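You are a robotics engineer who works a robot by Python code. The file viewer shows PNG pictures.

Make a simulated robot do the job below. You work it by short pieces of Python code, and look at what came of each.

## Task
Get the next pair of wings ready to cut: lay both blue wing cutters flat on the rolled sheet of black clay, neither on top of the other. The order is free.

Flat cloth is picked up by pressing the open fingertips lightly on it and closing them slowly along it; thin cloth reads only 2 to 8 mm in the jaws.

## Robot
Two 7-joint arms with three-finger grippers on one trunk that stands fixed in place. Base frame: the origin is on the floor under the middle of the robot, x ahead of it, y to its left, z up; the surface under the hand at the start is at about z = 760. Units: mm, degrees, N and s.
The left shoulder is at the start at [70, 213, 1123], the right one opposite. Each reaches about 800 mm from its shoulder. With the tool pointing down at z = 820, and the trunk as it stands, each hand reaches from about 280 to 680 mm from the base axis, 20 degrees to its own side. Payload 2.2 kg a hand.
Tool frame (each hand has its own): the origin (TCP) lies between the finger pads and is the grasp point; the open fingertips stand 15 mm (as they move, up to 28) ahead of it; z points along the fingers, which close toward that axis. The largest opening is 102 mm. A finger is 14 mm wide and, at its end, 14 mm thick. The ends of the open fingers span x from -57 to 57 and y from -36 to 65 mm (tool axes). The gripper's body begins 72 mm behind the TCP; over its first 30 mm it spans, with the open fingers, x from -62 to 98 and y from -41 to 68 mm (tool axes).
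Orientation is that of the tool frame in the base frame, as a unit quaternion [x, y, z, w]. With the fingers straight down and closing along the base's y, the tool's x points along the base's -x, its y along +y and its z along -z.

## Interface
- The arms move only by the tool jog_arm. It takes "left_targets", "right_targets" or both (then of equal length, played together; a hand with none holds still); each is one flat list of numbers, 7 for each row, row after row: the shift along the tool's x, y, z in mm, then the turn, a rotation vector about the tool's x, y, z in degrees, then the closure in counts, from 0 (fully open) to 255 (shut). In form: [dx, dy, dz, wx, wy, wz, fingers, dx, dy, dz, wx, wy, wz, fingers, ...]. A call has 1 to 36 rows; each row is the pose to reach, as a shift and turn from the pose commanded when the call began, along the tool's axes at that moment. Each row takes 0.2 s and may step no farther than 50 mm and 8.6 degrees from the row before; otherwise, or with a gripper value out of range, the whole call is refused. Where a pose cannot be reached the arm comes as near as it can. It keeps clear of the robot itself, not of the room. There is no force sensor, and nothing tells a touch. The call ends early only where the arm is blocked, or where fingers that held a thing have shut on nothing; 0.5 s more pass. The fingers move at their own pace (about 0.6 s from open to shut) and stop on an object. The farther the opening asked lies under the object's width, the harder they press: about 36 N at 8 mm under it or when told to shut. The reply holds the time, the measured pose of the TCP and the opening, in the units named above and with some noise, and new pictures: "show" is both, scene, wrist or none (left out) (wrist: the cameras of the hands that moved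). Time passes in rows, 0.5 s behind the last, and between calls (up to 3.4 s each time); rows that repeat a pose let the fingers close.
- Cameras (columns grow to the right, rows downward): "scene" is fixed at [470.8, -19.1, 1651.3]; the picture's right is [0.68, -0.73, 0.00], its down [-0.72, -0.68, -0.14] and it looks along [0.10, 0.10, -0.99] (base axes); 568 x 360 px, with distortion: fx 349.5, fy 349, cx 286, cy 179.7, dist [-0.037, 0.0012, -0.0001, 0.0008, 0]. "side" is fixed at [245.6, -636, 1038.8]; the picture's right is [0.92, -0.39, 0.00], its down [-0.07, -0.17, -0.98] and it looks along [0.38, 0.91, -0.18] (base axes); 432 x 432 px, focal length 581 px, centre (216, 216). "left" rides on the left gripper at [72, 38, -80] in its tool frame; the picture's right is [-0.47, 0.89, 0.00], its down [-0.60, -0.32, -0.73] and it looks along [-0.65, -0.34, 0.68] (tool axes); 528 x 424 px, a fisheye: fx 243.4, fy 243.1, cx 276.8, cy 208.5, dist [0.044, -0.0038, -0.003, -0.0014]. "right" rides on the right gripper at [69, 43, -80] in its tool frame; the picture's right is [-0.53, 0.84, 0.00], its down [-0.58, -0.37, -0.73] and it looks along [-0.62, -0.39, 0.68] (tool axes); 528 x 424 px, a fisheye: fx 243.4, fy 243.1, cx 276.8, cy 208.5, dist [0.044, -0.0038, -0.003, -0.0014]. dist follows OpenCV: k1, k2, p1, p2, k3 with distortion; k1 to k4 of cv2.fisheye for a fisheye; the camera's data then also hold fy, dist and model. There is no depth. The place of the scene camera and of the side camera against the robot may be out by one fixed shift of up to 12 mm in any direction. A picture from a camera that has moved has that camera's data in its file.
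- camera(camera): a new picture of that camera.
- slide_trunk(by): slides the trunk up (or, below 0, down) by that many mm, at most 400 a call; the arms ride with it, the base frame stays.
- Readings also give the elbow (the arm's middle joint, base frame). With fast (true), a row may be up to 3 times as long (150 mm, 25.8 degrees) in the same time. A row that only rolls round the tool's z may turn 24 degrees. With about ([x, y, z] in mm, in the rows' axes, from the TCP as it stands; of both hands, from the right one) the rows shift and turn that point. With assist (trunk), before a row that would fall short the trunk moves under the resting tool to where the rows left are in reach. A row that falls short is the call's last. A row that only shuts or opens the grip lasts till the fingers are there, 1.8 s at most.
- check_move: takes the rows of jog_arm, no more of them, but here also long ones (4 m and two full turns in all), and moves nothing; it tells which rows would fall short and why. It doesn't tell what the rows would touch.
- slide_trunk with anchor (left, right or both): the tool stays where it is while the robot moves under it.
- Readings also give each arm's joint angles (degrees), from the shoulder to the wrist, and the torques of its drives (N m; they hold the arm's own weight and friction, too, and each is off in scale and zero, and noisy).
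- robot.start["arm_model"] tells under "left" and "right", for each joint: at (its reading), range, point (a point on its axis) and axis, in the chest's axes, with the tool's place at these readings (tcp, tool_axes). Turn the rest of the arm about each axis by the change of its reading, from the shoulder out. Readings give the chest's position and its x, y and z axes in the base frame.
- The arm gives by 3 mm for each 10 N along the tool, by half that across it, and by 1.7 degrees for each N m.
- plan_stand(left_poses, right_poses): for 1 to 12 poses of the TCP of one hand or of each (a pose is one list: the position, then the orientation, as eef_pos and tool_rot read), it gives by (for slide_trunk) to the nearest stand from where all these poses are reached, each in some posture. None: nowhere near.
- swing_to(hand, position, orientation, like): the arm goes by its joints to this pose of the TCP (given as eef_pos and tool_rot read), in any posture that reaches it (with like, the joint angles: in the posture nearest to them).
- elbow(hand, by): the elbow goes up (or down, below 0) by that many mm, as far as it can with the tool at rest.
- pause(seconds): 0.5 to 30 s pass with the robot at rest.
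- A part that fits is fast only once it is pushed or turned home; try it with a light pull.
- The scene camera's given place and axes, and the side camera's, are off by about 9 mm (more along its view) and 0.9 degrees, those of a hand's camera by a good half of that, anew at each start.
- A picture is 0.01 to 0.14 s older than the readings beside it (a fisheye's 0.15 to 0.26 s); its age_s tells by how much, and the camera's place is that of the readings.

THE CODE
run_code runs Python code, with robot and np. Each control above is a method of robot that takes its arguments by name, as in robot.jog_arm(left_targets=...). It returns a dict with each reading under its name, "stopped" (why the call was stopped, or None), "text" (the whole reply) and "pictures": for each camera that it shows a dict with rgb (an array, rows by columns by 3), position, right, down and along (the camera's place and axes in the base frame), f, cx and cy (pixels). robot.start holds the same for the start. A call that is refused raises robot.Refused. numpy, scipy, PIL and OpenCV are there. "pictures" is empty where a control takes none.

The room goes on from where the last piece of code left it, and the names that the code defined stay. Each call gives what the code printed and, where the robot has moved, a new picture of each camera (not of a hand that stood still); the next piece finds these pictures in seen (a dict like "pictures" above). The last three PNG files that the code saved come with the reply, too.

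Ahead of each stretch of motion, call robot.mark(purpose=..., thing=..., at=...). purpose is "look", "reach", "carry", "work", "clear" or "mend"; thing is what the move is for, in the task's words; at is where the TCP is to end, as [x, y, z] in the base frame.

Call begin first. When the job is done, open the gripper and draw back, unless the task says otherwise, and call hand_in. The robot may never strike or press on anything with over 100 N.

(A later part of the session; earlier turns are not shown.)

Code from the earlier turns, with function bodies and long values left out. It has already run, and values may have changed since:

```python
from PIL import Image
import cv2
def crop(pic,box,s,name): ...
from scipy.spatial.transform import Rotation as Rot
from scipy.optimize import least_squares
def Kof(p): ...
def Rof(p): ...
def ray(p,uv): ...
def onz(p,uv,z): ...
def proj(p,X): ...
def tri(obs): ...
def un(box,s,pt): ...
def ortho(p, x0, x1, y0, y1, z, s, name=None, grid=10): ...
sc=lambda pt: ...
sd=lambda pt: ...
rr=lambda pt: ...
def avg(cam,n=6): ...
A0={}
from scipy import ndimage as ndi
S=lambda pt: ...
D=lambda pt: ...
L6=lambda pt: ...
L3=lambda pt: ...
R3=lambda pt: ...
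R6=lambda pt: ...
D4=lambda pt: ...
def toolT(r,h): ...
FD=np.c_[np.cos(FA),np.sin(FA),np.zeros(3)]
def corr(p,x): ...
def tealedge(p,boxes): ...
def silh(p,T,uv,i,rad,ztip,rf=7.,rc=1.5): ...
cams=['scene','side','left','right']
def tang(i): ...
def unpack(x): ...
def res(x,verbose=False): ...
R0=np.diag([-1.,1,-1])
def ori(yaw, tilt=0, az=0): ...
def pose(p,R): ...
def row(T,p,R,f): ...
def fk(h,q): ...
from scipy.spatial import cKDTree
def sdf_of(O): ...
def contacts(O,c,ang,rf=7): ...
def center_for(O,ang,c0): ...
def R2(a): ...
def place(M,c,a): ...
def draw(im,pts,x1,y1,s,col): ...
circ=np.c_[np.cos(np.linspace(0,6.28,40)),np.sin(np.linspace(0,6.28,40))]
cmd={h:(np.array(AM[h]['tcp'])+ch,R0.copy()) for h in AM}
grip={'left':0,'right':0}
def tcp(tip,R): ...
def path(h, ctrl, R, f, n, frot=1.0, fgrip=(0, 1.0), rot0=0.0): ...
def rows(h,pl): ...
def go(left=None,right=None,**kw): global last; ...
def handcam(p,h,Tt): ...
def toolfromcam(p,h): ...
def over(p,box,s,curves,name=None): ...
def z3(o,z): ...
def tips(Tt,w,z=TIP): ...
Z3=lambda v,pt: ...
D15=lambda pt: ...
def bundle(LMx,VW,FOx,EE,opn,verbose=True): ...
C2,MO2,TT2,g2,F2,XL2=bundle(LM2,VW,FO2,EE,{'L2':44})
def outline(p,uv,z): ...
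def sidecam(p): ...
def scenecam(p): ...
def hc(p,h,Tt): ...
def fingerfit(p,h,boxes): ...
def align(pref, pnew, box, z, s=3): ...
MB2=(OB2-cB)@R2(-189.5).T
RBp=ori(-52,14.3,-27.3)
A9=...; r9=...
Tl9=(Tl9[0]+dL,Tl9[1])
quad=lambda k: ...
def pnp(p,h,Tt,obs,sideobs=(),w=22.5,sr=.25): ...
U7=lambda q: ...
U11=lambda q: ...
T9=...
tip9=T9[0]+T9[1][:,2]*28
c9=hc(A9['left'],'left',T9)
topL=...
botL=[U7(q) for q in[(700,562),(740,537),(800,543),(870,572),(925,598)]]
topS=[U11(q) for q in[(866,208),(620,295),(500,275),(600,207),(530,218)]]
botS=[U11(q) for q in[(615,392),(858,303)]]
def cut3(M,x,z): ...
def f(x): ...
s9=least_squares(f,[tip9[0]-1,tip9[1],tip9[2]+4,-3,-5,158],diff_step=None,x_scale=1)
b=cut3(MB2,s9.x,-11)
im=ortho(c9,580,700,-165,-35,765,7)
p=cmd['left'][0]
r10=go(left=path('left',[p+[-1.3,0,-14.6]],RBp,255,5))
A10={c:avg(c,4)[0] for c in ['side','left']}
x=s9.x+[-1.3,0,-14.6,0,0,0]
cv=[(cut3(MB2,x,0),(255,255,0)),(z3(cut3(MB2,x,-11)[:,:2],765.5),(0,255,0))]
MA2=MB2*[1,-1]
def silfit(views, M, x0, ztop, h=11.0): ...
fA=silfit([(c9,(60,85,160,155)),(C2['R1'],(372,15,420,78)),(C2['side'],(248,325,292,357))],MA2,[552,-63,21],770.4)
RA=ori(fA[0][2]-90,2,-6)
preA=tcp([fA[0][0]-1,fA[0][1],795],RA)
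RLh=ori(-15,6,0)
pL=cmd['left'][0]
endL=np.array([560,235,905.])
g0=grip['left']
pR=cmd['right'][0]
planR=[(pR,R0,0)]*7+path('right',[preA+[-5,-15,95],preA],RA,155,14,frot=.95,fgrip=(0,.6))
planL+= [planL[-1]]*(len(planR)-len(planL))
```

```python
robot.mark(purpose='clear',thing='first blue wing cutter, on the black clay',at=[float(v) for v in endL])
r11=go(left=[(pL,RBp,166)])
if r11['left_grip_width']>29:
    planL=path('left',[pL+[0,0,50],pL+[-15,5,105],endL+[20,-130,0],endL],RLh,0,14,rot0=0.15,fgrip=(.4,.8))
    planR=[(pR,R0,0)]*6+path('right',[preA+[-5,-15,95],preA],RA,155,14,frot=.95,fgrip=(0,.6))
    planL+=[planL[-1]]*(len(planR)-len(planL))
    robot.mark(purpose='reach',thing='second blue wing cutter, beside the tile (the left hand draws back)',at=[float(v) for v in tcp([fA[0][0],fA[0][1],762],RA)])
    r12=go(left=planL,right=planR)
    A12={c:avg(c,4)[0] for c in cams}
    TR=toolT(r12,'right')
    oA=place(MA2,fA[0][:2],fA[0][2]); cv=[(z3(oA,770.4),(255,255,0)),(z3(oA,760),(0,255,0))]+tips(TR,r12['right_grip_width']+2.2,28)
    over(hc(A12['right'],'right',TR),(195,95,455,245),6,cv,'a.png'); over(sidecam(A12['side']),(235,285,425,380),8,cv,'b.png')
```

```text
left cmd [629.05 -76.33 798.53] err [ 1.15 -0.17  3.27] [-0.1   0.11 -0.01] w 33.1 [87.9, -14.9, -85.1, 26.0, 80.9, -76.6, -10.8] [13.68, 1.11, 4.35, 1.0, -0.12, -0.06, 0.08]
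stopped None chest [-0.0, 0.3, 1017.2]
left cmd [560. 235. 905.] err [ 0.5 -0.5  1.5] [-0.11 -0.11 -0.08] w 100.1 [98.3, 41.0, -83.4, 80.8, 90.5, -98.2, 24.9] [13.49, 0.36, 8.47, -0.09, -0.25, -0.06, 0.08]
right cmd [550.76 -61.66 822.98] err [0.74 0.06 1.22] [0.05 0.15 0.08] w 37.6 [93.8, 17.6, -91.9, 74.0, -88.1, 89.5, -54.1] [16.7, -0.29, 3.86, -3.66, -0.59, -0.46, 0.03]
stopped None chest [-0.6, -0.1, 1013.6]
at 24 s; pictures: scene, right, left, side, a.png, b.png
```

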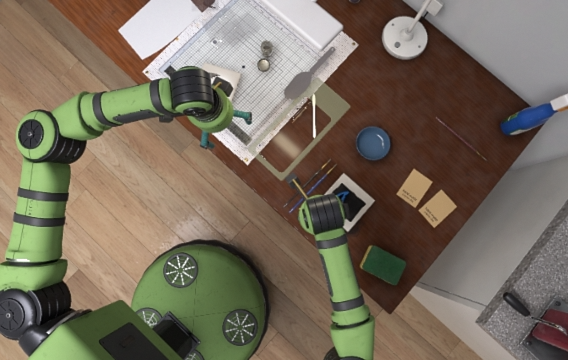

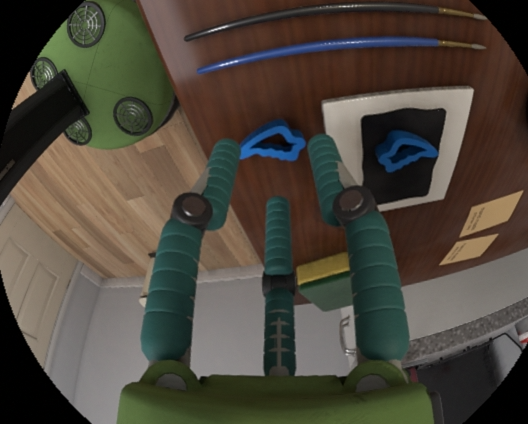

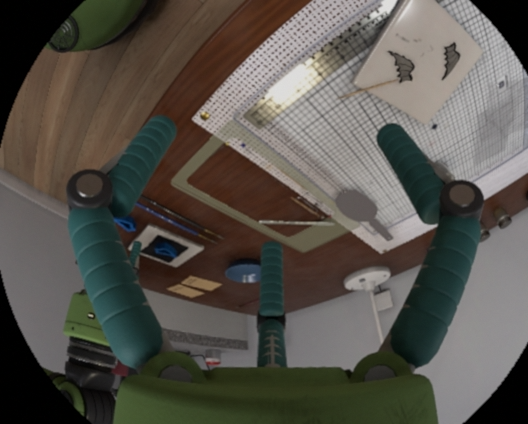

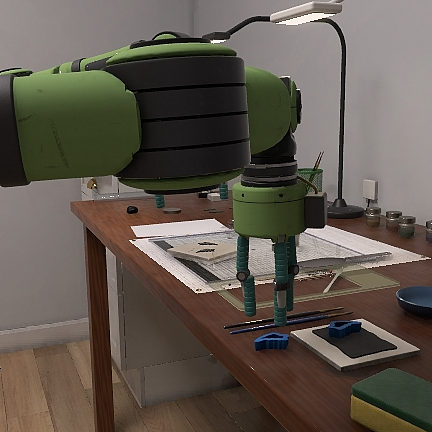

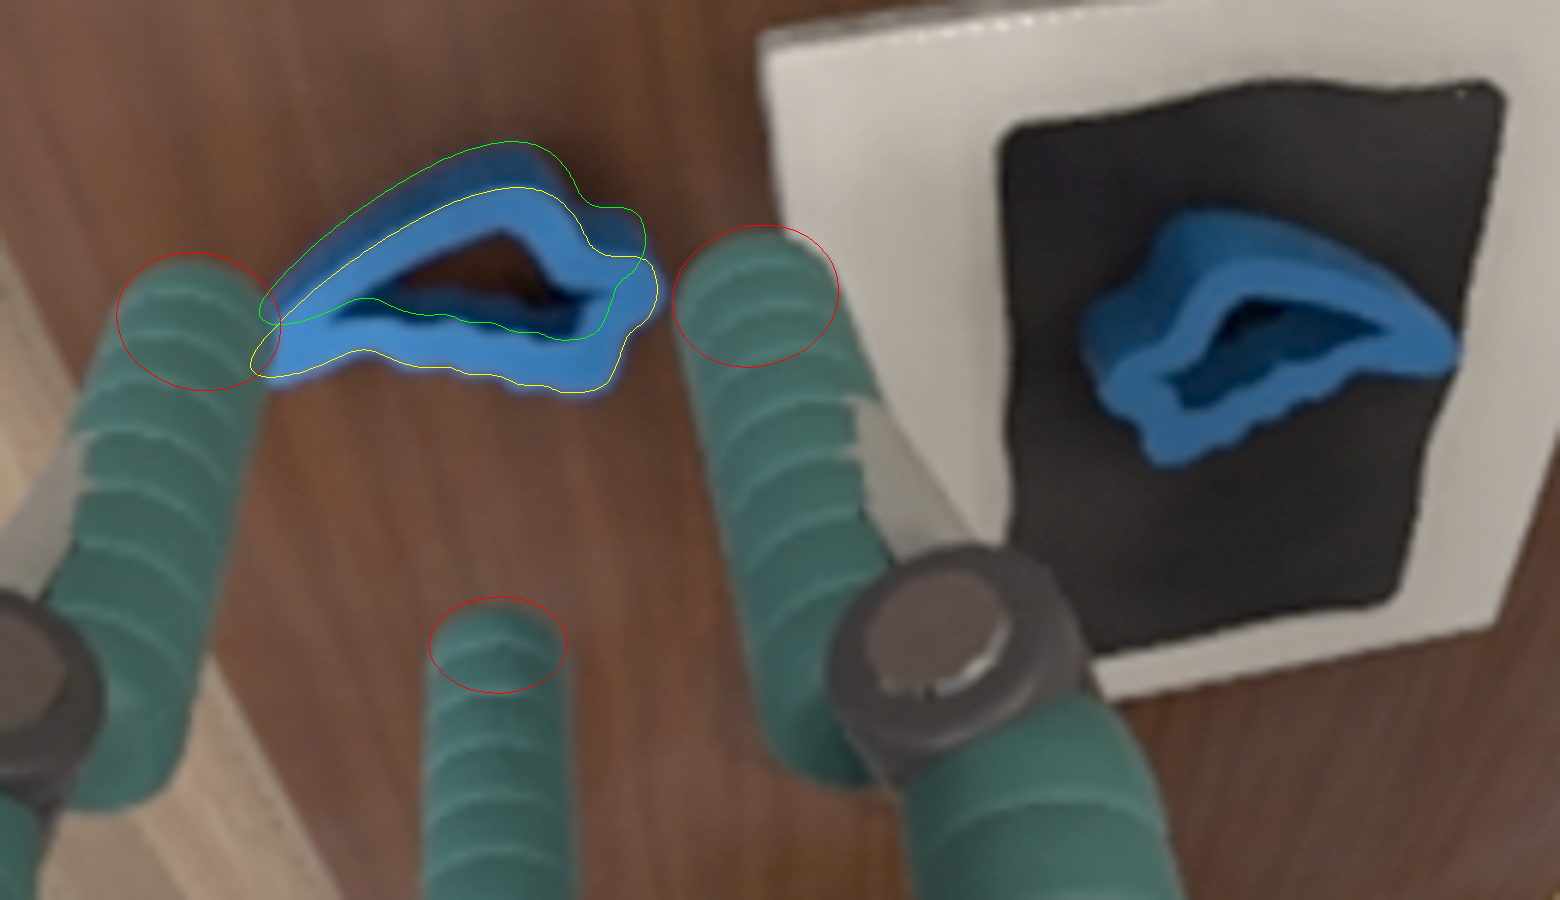

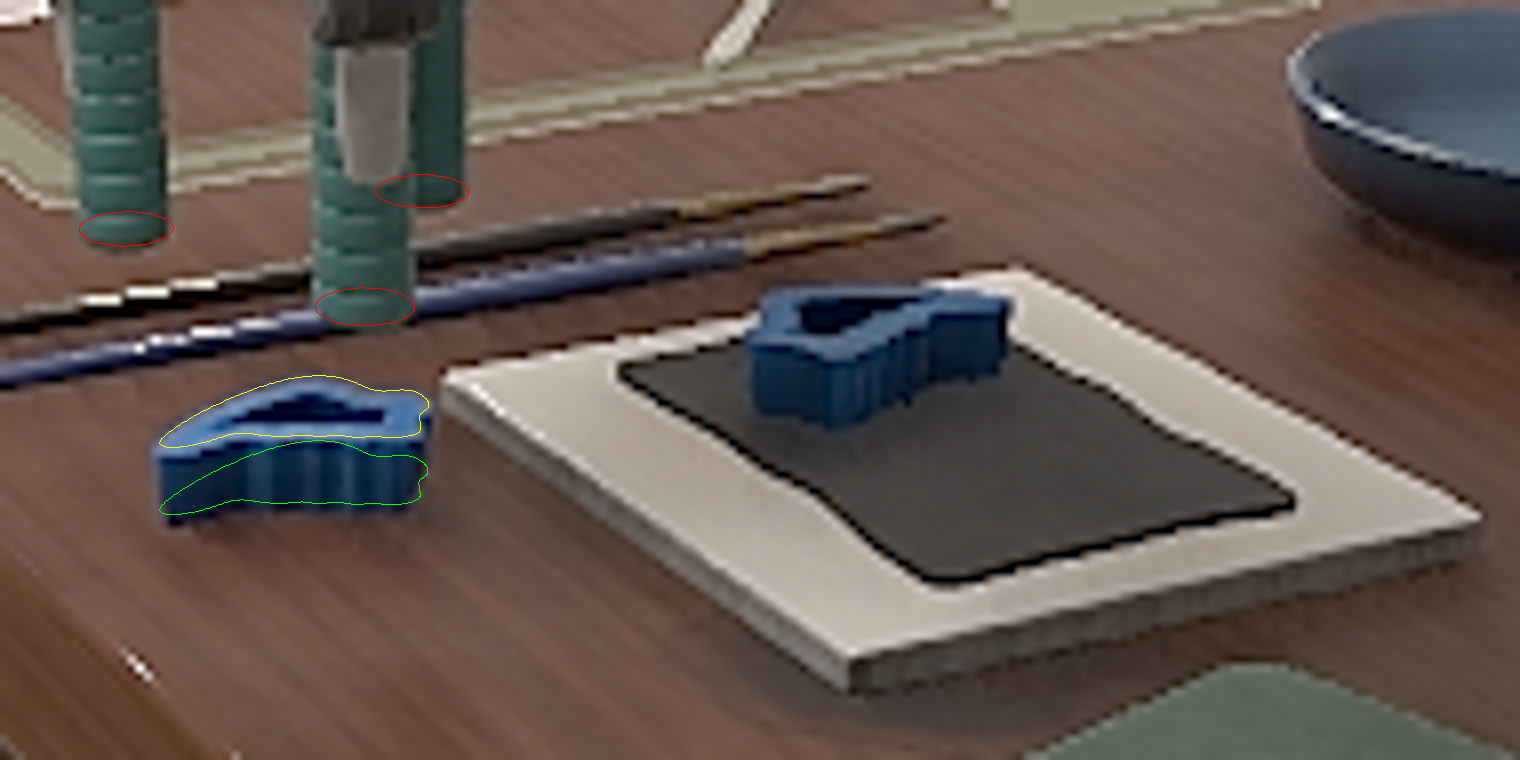

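```python
U6=lambda q:un((195,95),6,q); U8=lambda q:un((235,285),8,q)
T12=pnp(A12['right'],'right',TR,[('t_nl',U6((757,50))),('t_fr',U6((1497,625)))],[(2,U8((123,233))),(1,U8((363,311))),(0,U8((420,194)))],w=40)
offR=T12[0]-cmd['right'][0]; print('offR',offR)
c12=hc(A12['right'],'right',T12)
fBp=silfit([(c12,(365,120,450,182))],MB2,[637,-78,154],777); print(fBp)
gA=tcp([552.4,-62.2,761.2],RA)
plan=path('right',[gA],RA,165,6,fgrip=(0,.1))
r13=go(right=plan)
if r13['stopped'] is None and abs(r13['right_eef_pos'][2]-gA[2])<3.5:
    r14=go(right=[(gA,RA,255)])
A14={c:avg(c,4)[0] for c in ['side','right']}
over(A14['right'],(215,115,345,215),9,[],'a.png'); over(sidecam(A14['side']),(235,285,425,380),8,[],'b.png')
im=ortho(c12,580,700,-165,-35,765,7); oBp=place(MB2,fBp[0][:2],fBp[0][2]); draw(im,oBp,700,-35,7,(0,255,255))
pA=([644,-119.3],35); draw(im,place(MA2,*pA),700,-35,7,(0,255,0))
for k in range(3):
    for r in(18.5,25): draw(im,circ*7+pA[0]+R2(pA[1]+120*k)[:,0]*r,700,-35,7,(255,0,0))
Image.fromarray(im).save('c.png')
```

```text
pnp [ 0.08 -0.19 -0.38  0.06 -0.02 -0.07] [ 4.28  0.26 -0.14 -0.23  0.38 -0.13  0.29 -0.04  0.42  0.05]
offR [ 0.81 -0.13  0.84]
(array([636.19, -81.45, 157.78]), np.float64(1.1601475759534032), np.float64(0.6375523985890417))
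right cmd [551.43 -62.1  789.18] err [ 0.07 -1.5   0.62] [0.05 0.15 0.01] w 33.5 [90.7, 17.7, -93.4, 74.2, -90.3, 86.3, -53.9] [16.49, 0.52, 4.33, -2.92, -0.5, -0.4, 0.03]
stopped None chest [-0.5, -0.2, 1013.6]
right cmd [551.43 -62.1  789.18] err [ 0.07 -1.6   0.52] [0.05 0.15 0.08] w 20.8 [90.7, 17.7, -93.3, 74.2, -90.3, 86.3, -53.9] [16.88, -0.13, 3.84, -3.34, -0.46, -0.31, 0.09]
stopped None chest [-0.5, -0.1, 1013.6]
at 26 s; pictures: scene, right, side, a.png, b.png, c.png
```

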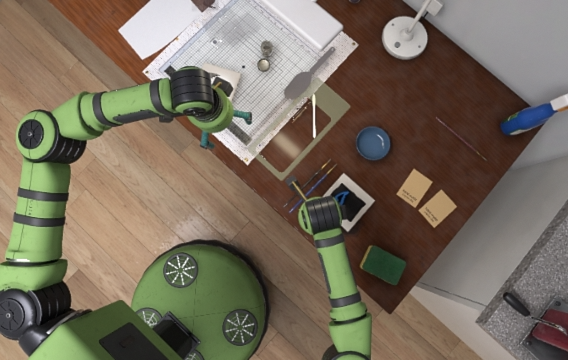

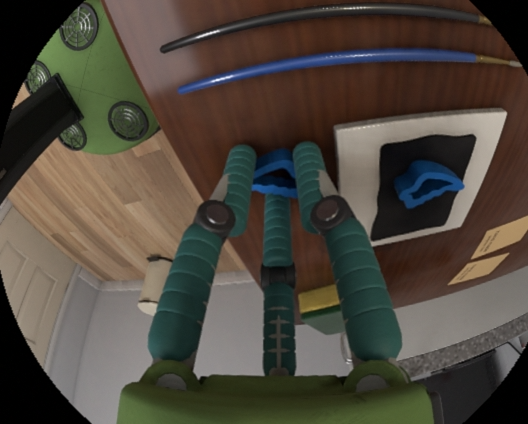

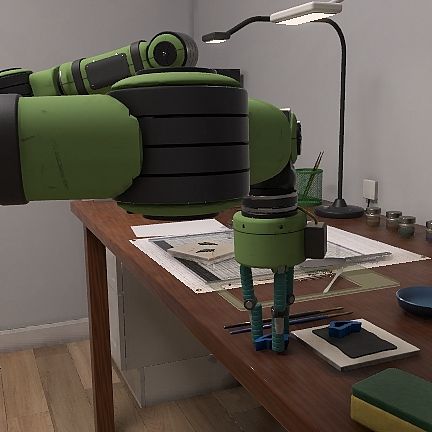

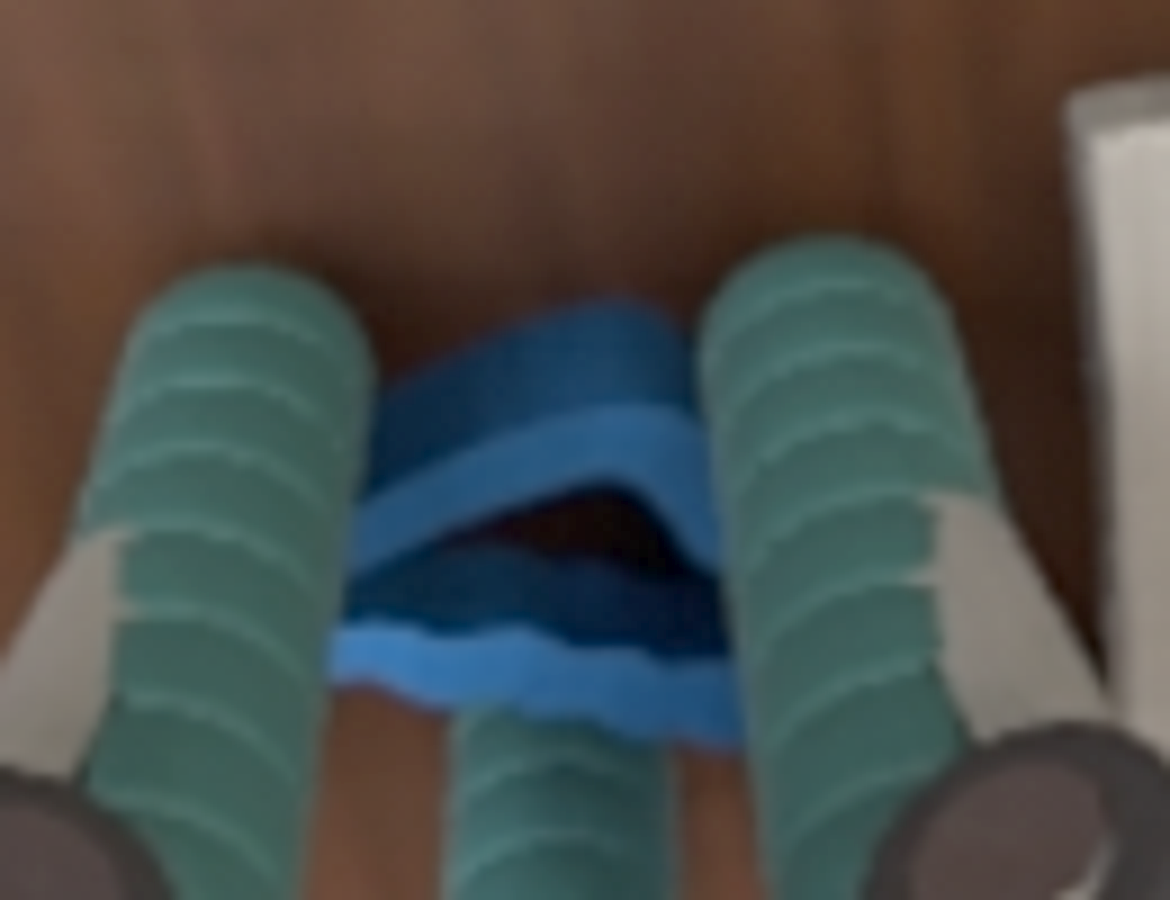

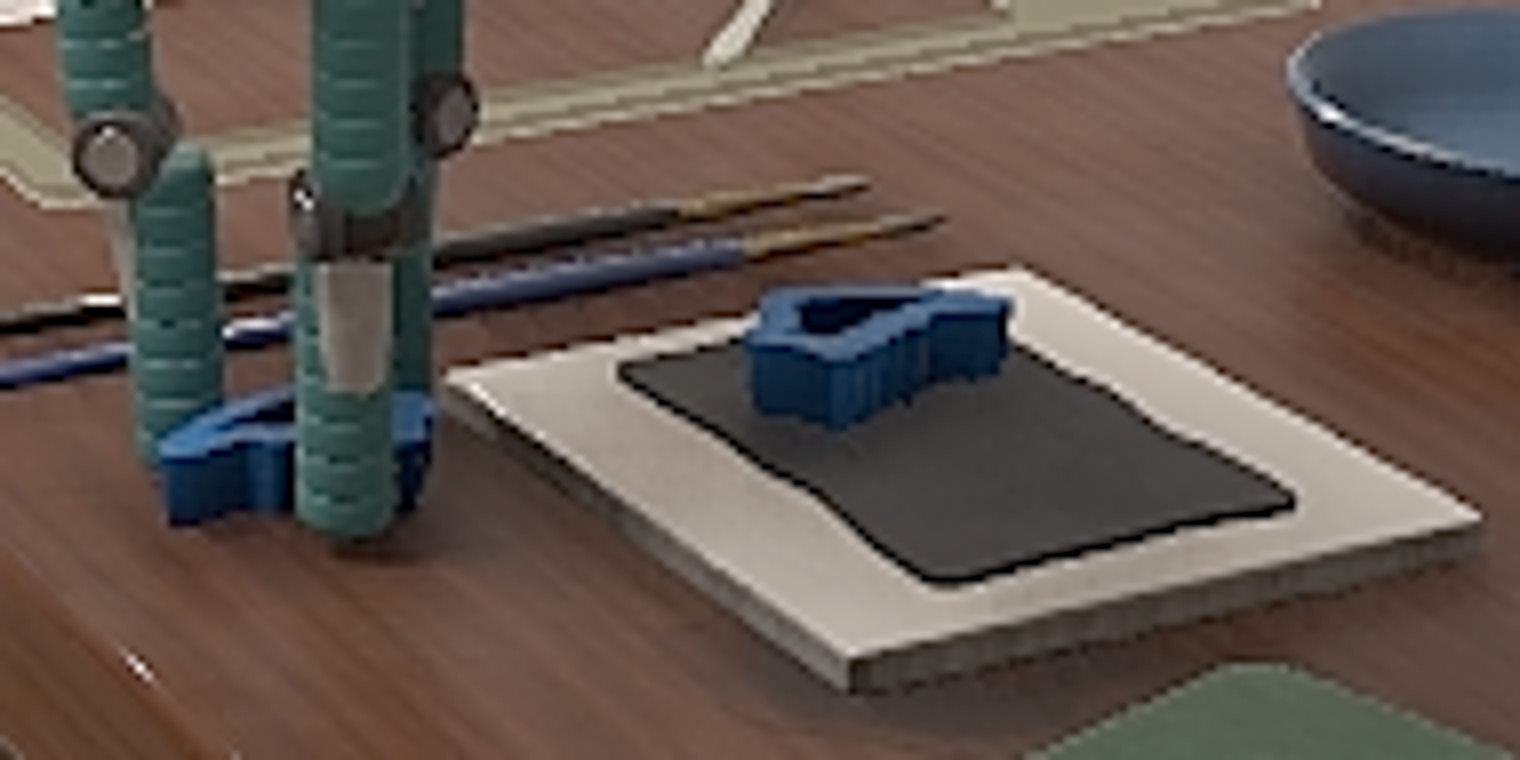

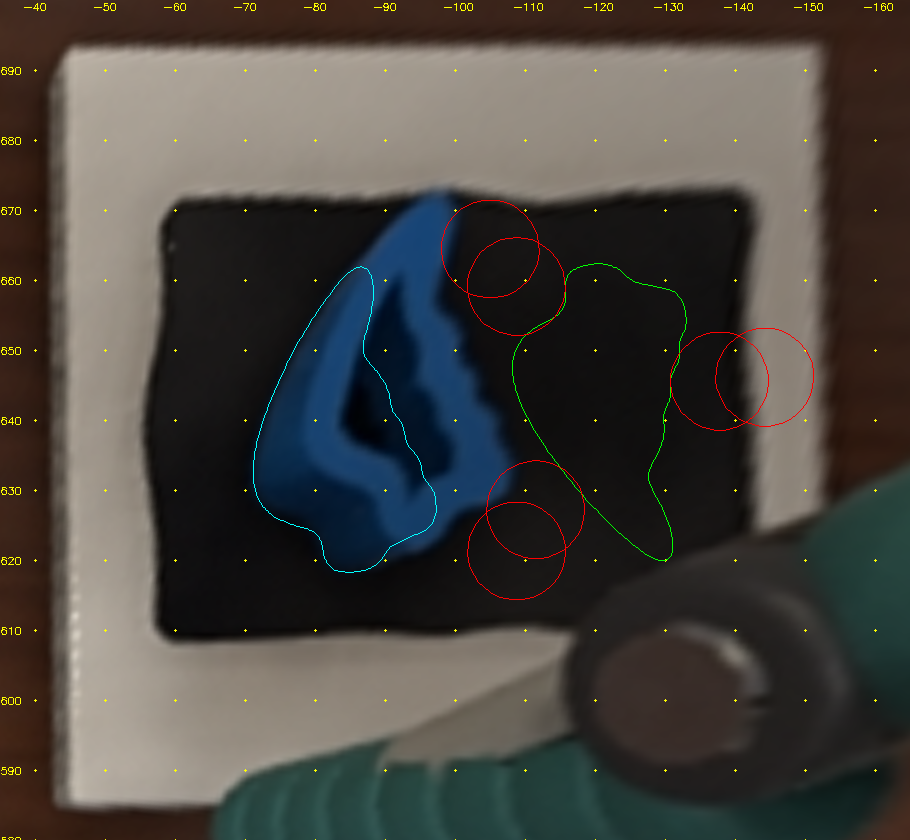

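```python
RAp=ori(37-90,2,-6+37-fA[0][2])
hA=tcp([643.6,-119.7,783],RAp); p=cmd['right'][0]
robot.mark(purpose='carry',thing='second blue wing cutter, to the rolled sheet of black clay',at=[float(v) for v in tcp([643.6,-119.7,768],RAp)])
plan=path('right',[p+[0,0,55],p+[25,-30,65],hA+[-8,0,35],hA],RAp,255,11,rot0=.15,frot=.9)
print(np.array([np.r_[w[0]+w[1][:,2]*28,np.linalg.norm(w[0]-w[1][:,2]*213.5-[70,-213.3,1014])] for w in plan]).round())
ck=robot.check_move(right_targets=rows('right',plan))['text']; print(ck)
if ck.startswith('every'):
    r15=go(right=plan)
    A15={c:avg(c,4)[0] for c in ['side','right']}
    TR=toolT(r15,'right')
    over(A15['right'],(160,65,400,225),6,[],'a.png'); over(sidecam(A15['side']),(285,290,425,380),11,tips(TR,23,28.2),'b.png')
```

```text
[[ 552.  -62.  765.  498.]
 [ 553.  -63.  775.  498.]
 [ 556.  -66.  789.  500.]
 [ 564.  -73.  803.  506.]
 [ 578.  -84.  813.  518.]
 [ 595.  -96.  815.  532.]
 [ 613. -106.  812.  546.]
 [ 628. -114.  805.  559.]
 [ 638. -118.  795.  568.]
 [ 643. -120.  786.  572.]
 [ 644. -120.  783.  573.]]
every row is in reach
right cmd [ 642.64 -119.88  810.98] err [-0.84  0.58  2.02] [ 0.15 -0.34 -0.23] w 20.8 [91.5, 7.3, -91.4, 34.5, -88.8, 88.4, -99.6] [18.84, -0.14, 1.32, -2.78, -0.5, -0.48, 0.09]
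stopped None chest [-0.4, -0.1, 1013.6]
at 29 s; pictures: scene, right, side, a.png, b.png
```

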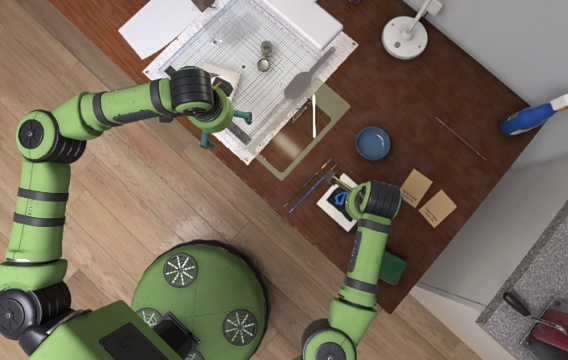

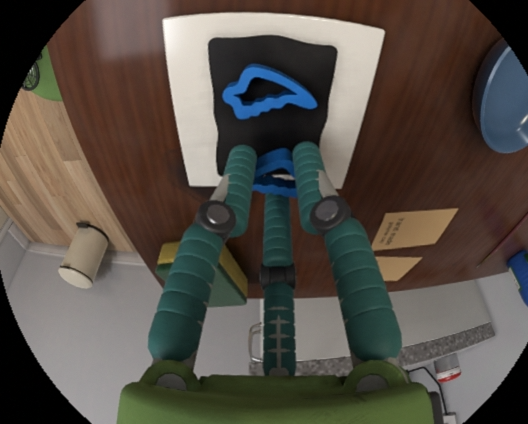

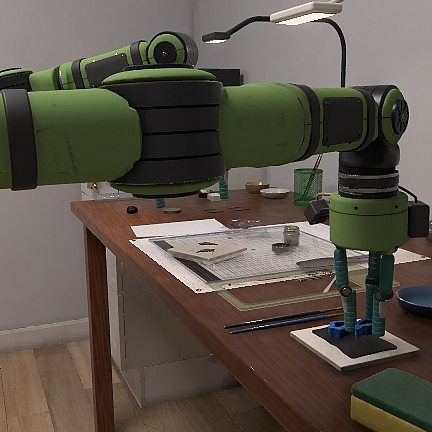

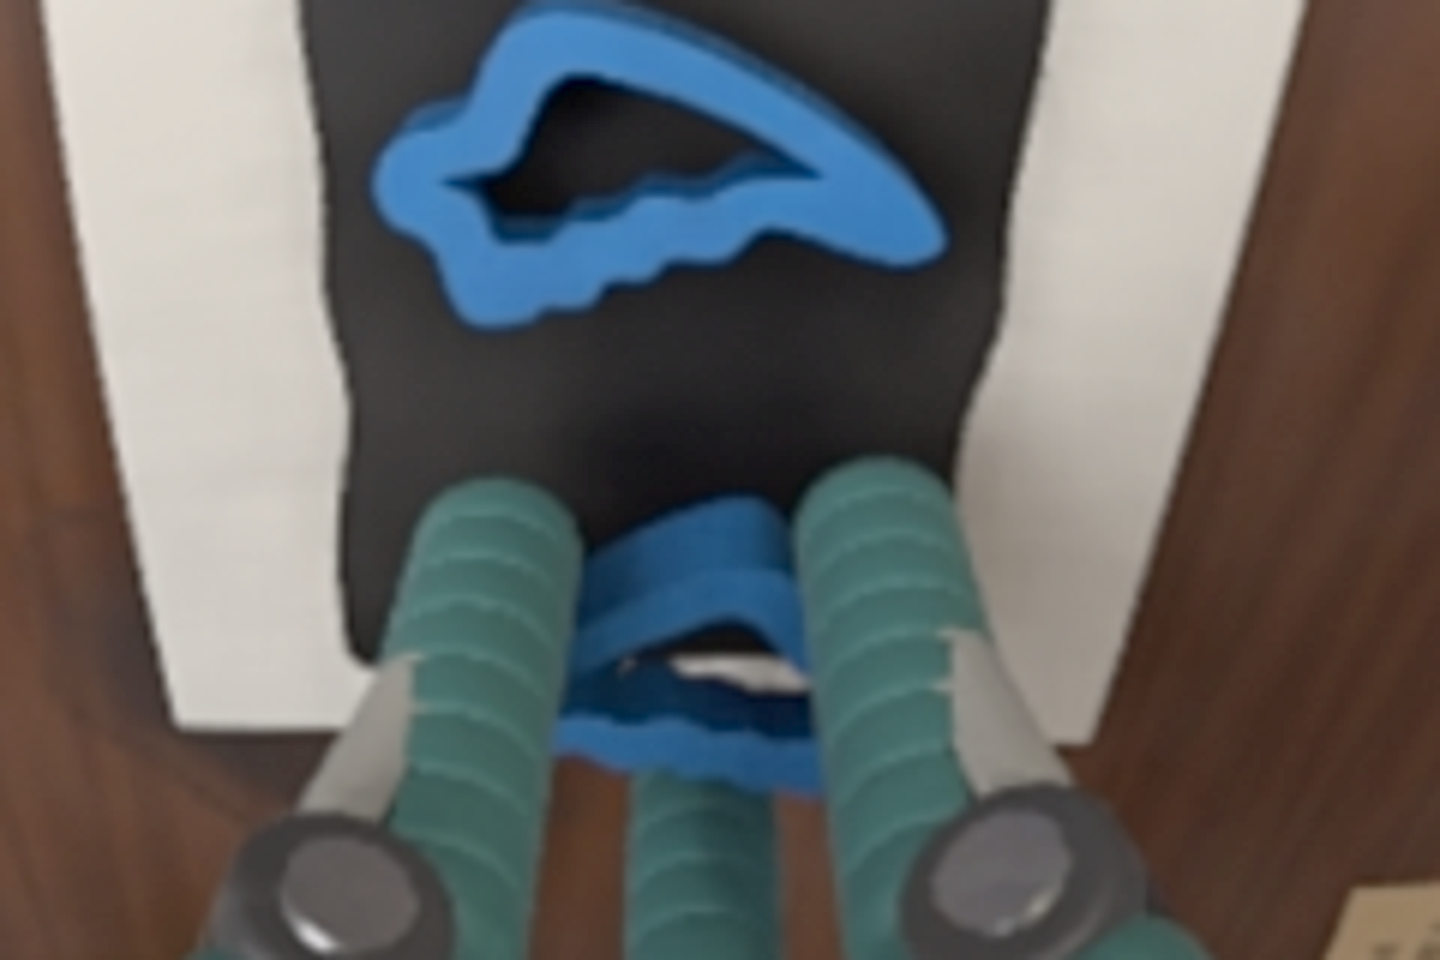

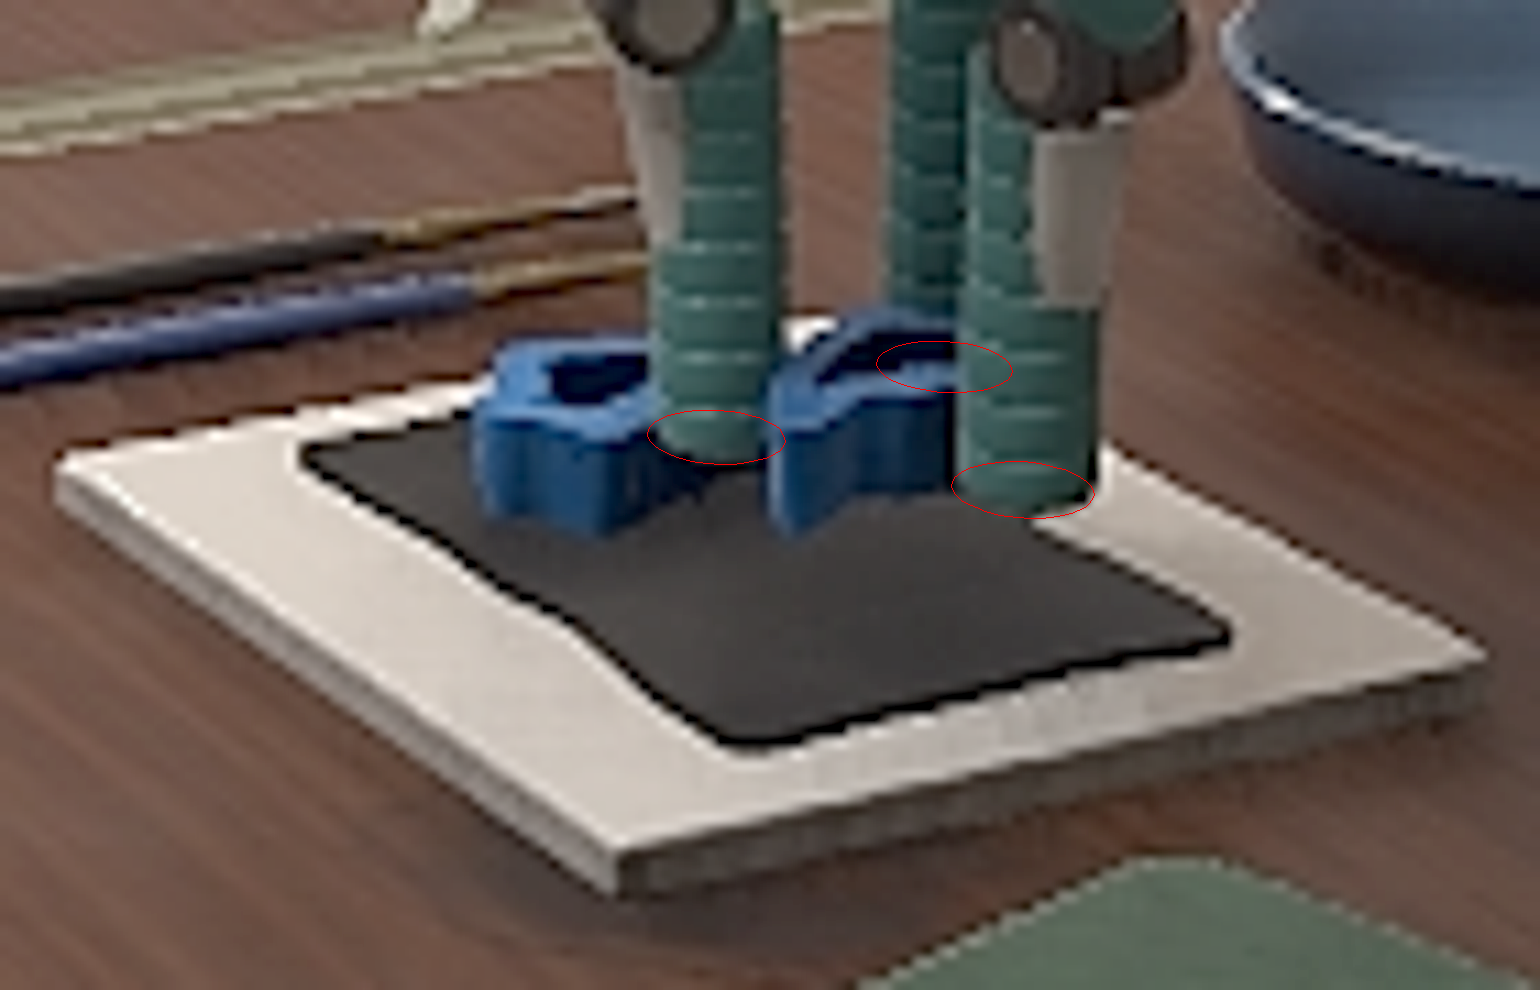

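```python
T15=(TR[0]+[.4,0,.1],TR[1]); tip=T15[0]+T15[1][:,2]*28; print(tip)
c15=hc(A15['right'],'right',T15)
U6=lambda q:un((160,65),6,q)
topL=[U6(q) for q in[(560,755),(600,762),(640,774),(700,778),(740,788),(820,797),(590,632),(650,600),(710,572),(760,567),(795,575)]]
botL=[U6(q) for q in[(600,548),(670,513),(740,495),(780,510)]]
topS=[U11(q) for q in[(785,425),(860,398),(930,392),(820,338),(885,310)]]; botS=[U11(q) for q in[(790,530),(860,488),(930,487)]]
def f(x):
    return np.concatenate([cKDTree(proj(c,cut3(MA2,x,z))).query(u)[0] for c,z,u in[(c15,0,topL),(c15,-10.5,botL),(C2['side'],0,topS),(C2['side'],-10.5,botS)]])
s15=least_squares(f,[tip[0],tip[1],tip[2]+8.5,0,0,37]); print(s15.x,s15.fun)
b=cut3(MA2,s15.x,-12); print(b.min(0),b.max(0))
# height of the placed cutter's top
print(tri([(c15,U6((490,325))),(C2['side'],U11((607,432)))]),tri([(c15,U6((373,185))),(C2['side'],U11((478,410)))]))
im=ortho(c15,580,700,-165,-35,765,7); im2=ortho(c15,580,700,-165,-35,777,7)
for i_ in(im,im2): draw(i_,b,700,-35,7,(0,255,0))
for t_,_c in tips(T15,34): draw(im2,t_,700,-35,7,(255,0,0))
Image.fromarray(np.hstack([im,im2])).save('a.png')
```

```text
[ 643.33 -119.05  785.12]
[ 643.71 -119.41  793.45   -1.52   -0.15   37.68] [0.2  0.36 0.46 0.06 0.55 0.44 0.69 0.83 0.14 0.17 0.65 0.63 0.42 0.8
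 0.18 0.18 0.09 0.05 0.42 0.14 0.65 0.53 0.14]
[ 620.19 -132.9   781.16] [ 662.16 -108.41  781.83]
(array([625.07, -94.3 , 778.5 ]), [0.4, 0.4]) (array([616.28, -82.4 , 778.07]), [0.1, 0.1])
at 29 s; pictures: a.png
```

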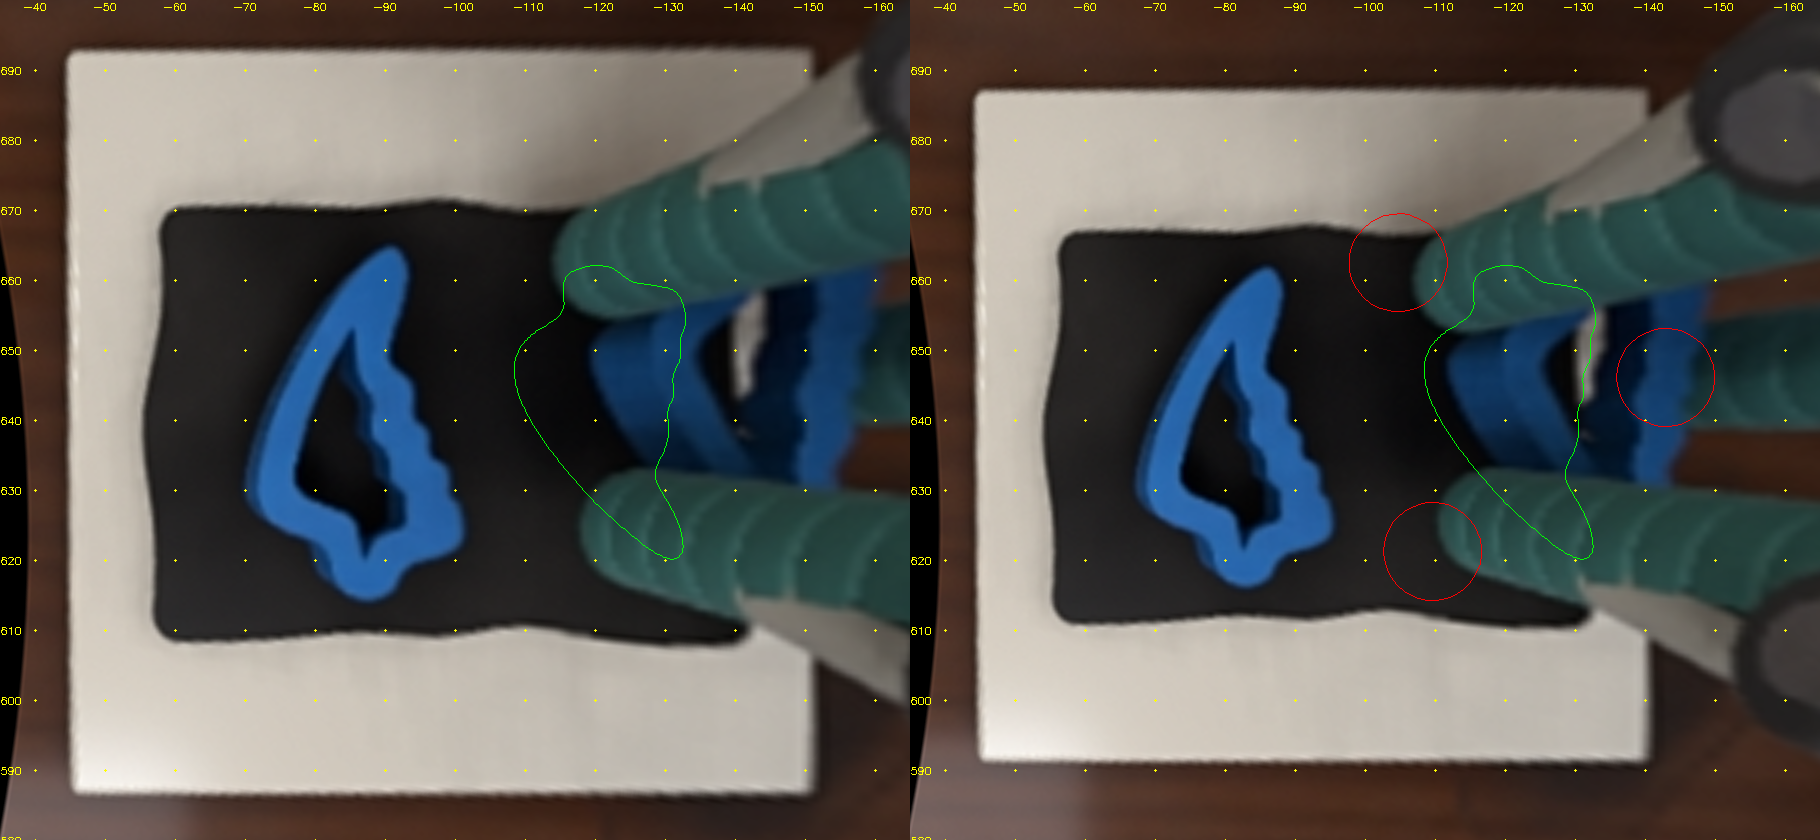

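```python
p=cmd['right'][0]
r16=go(right=path('right',[p+[-1.3,1.2,-15.8]],RAp,255,5))
A16={c:avg(c,4)[0] for c in ['side','right']}; print(r16['chest axes'])
x=s15.x+[-1.3,1.2,-15.8,0,0,0]
cv=[(cut3(MA2,x,0),(255,255,0)),(z3(cut3(MA2,x,-11)[:,:2],765.7),(0,255,0))]
over(sidecam(A16['side']),(285,290,425,380),11,cv,'a.png');over(A16['right'],(160,45,400,225),6,[],'b.png');
```

```text
right cmd [ 641.34 -118.68  795.18] err [-0.84  0.78  3.02] [-0.05 -0.24 -0.23] w 20.8 [90.2, 7.5, -91.8, 35.3, -89.2, 87.0, -99.1] [16.9, -0.82, 1.08, -3.5, -0.31, -0.34, 0.02]
stopped None chest [-0.9, 0.0, 1013.7]
[[1.0, 0.0, 0.0004], [0.0, 1.0, -0.0001], [-0.0004, 0.0001, 1.0]]
at 30 s; pictures: scene, right, side, a.png, b.png
```

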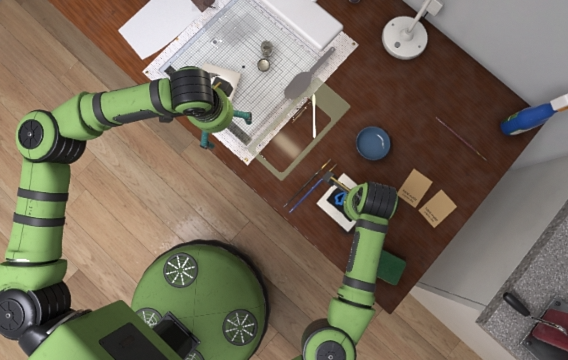

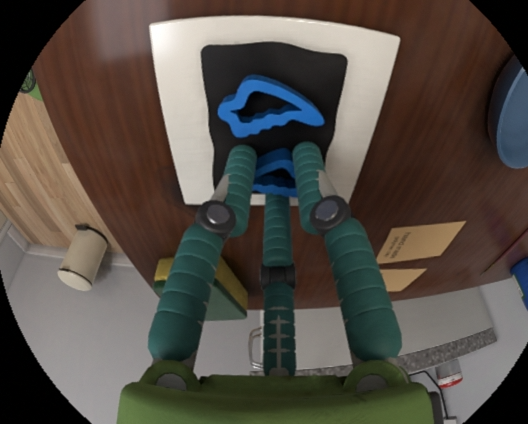

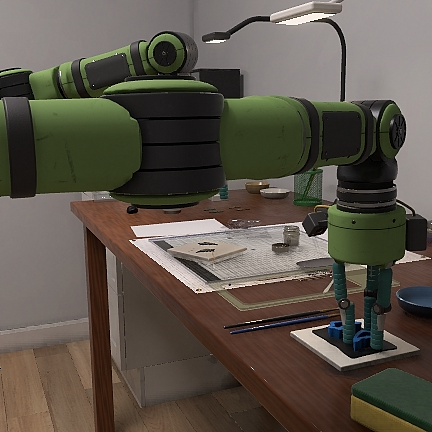

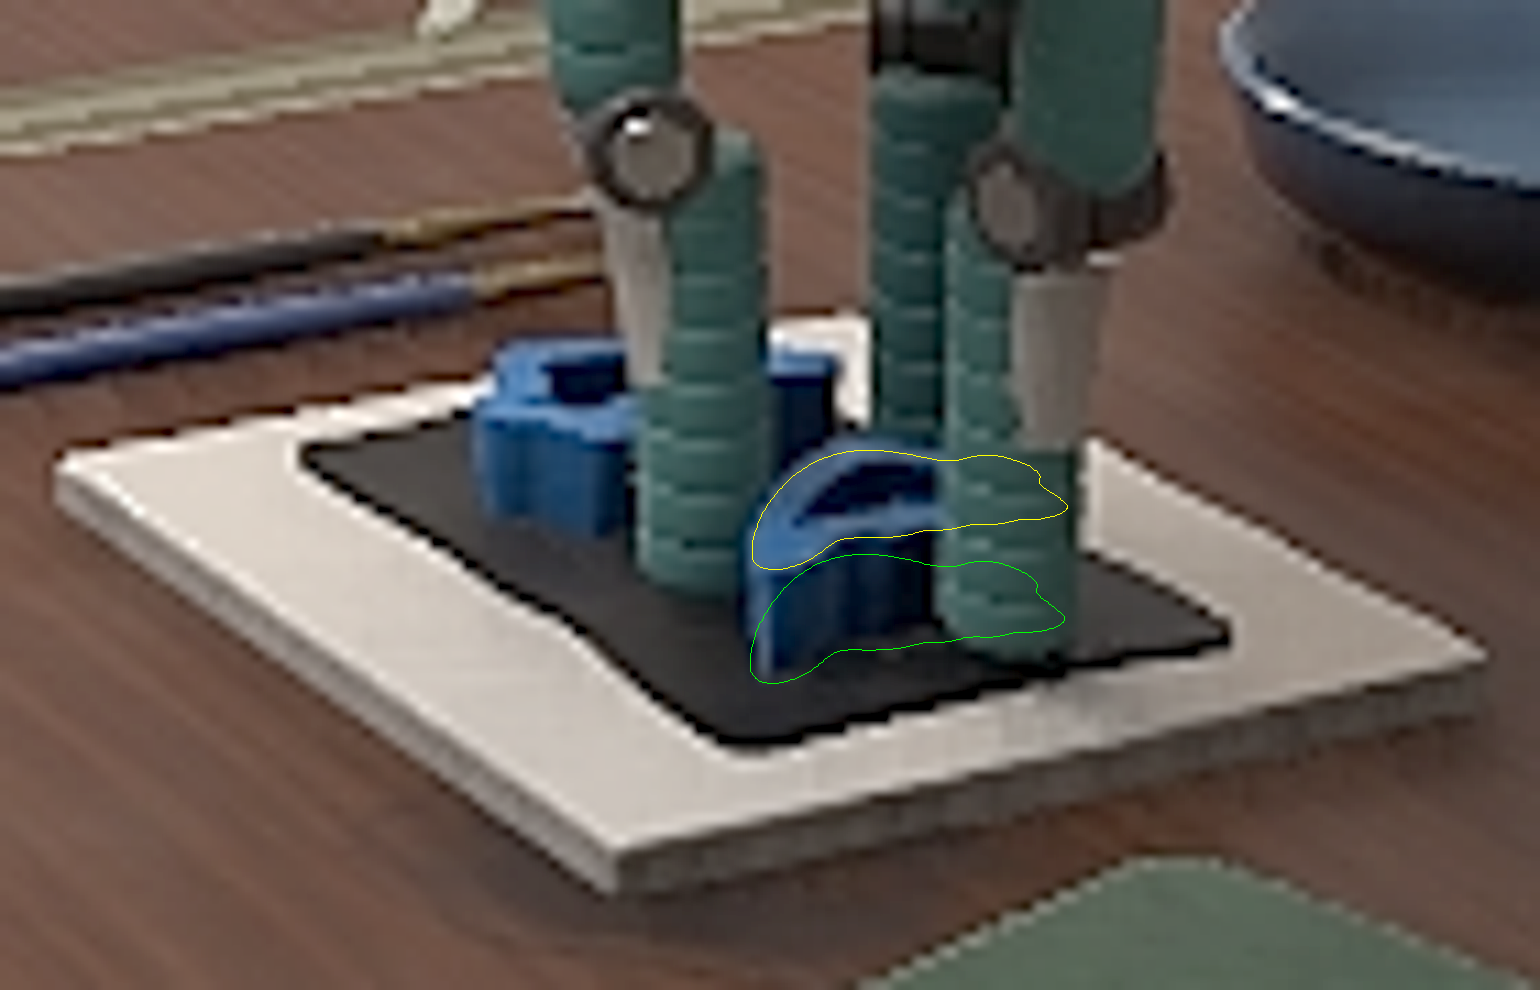

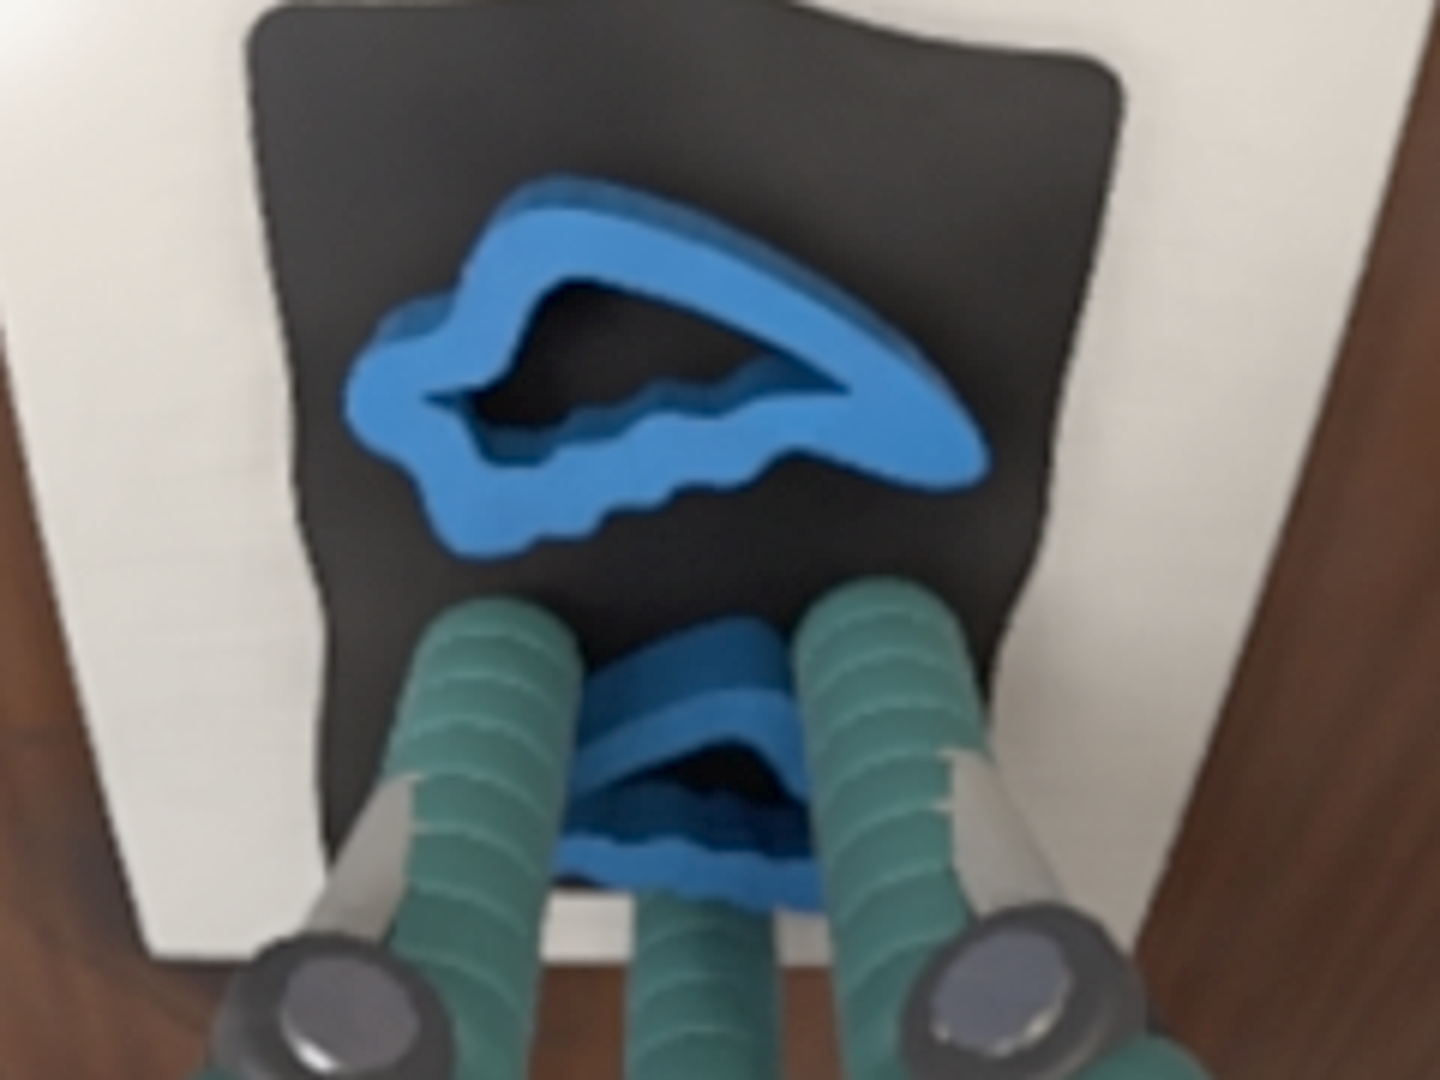

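```python
endR=np.array([555,-190,915.]); p=cmd['right'][0]
robot.mark(purpose='clear',thing='second blue wing cutter, on the black clay',at=[float(v) for v in endR])
r17=go(right=[(p,RAp,171)])
if r17['right_grip_width']>27:
    r18=go(right=path('right',[p+[0,0,55],p+[-3,-2,100],endR],RAp,0,10,fgrip=(.45,.9)))
    A18={c:avg(c,5)[0] for c in cams}
    over(sidecam(A18['side']),(285,290,425,380),10,[],'a.png')
    cR=hc(A18['right'],'right',toolT(r18,'right'))
    Image.fromarray(np.hstack([ortho(scenecam(A18['scene']),575,705,-165,-35,770,6),ortho(cR,575,705,-165,-35,766,6)])).save('b.png')
    d=np.abs(A18['scene']['rgb'].astype(int)-A0['scene']['rgb']).clip(0,85).astype(np.uint8)*3
    Image.fromarray(np.vstack([A18['scene']['rgb'],d])).resize((1136,1440)).save('c.png')
```

```text
right cmd [ 641.34 -118.68  795.18] err [-1.34  0.28  2.22] [-0.05 -0.24 -0.23] w 31.8 [90.1, 7.6, -91.8, 35.4, -89.2, 86.9, -98.9] [17.78, 0.28, 1.23, -2.87, -0.25, -0.35, 0.03]
stopped None chest [-0.6, -0.1, 1013.6]
right cmd [ 555. -190.  915.] err [ 0.1  0.2 -0.3] [-0.   -0.39 -0.13] w 99.7 [102.7, 33.9, -88.8, 76.3, -83.0, 98.6, -83.8] [16.65, -1.53, 3.79, -4.08, -0.36, -0.5, 0.04]
stopped None chest [-0.6, -0.1, 1013.9]
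at 33 s; pictures: scene, right, side, a.png, b.png, c.png
```

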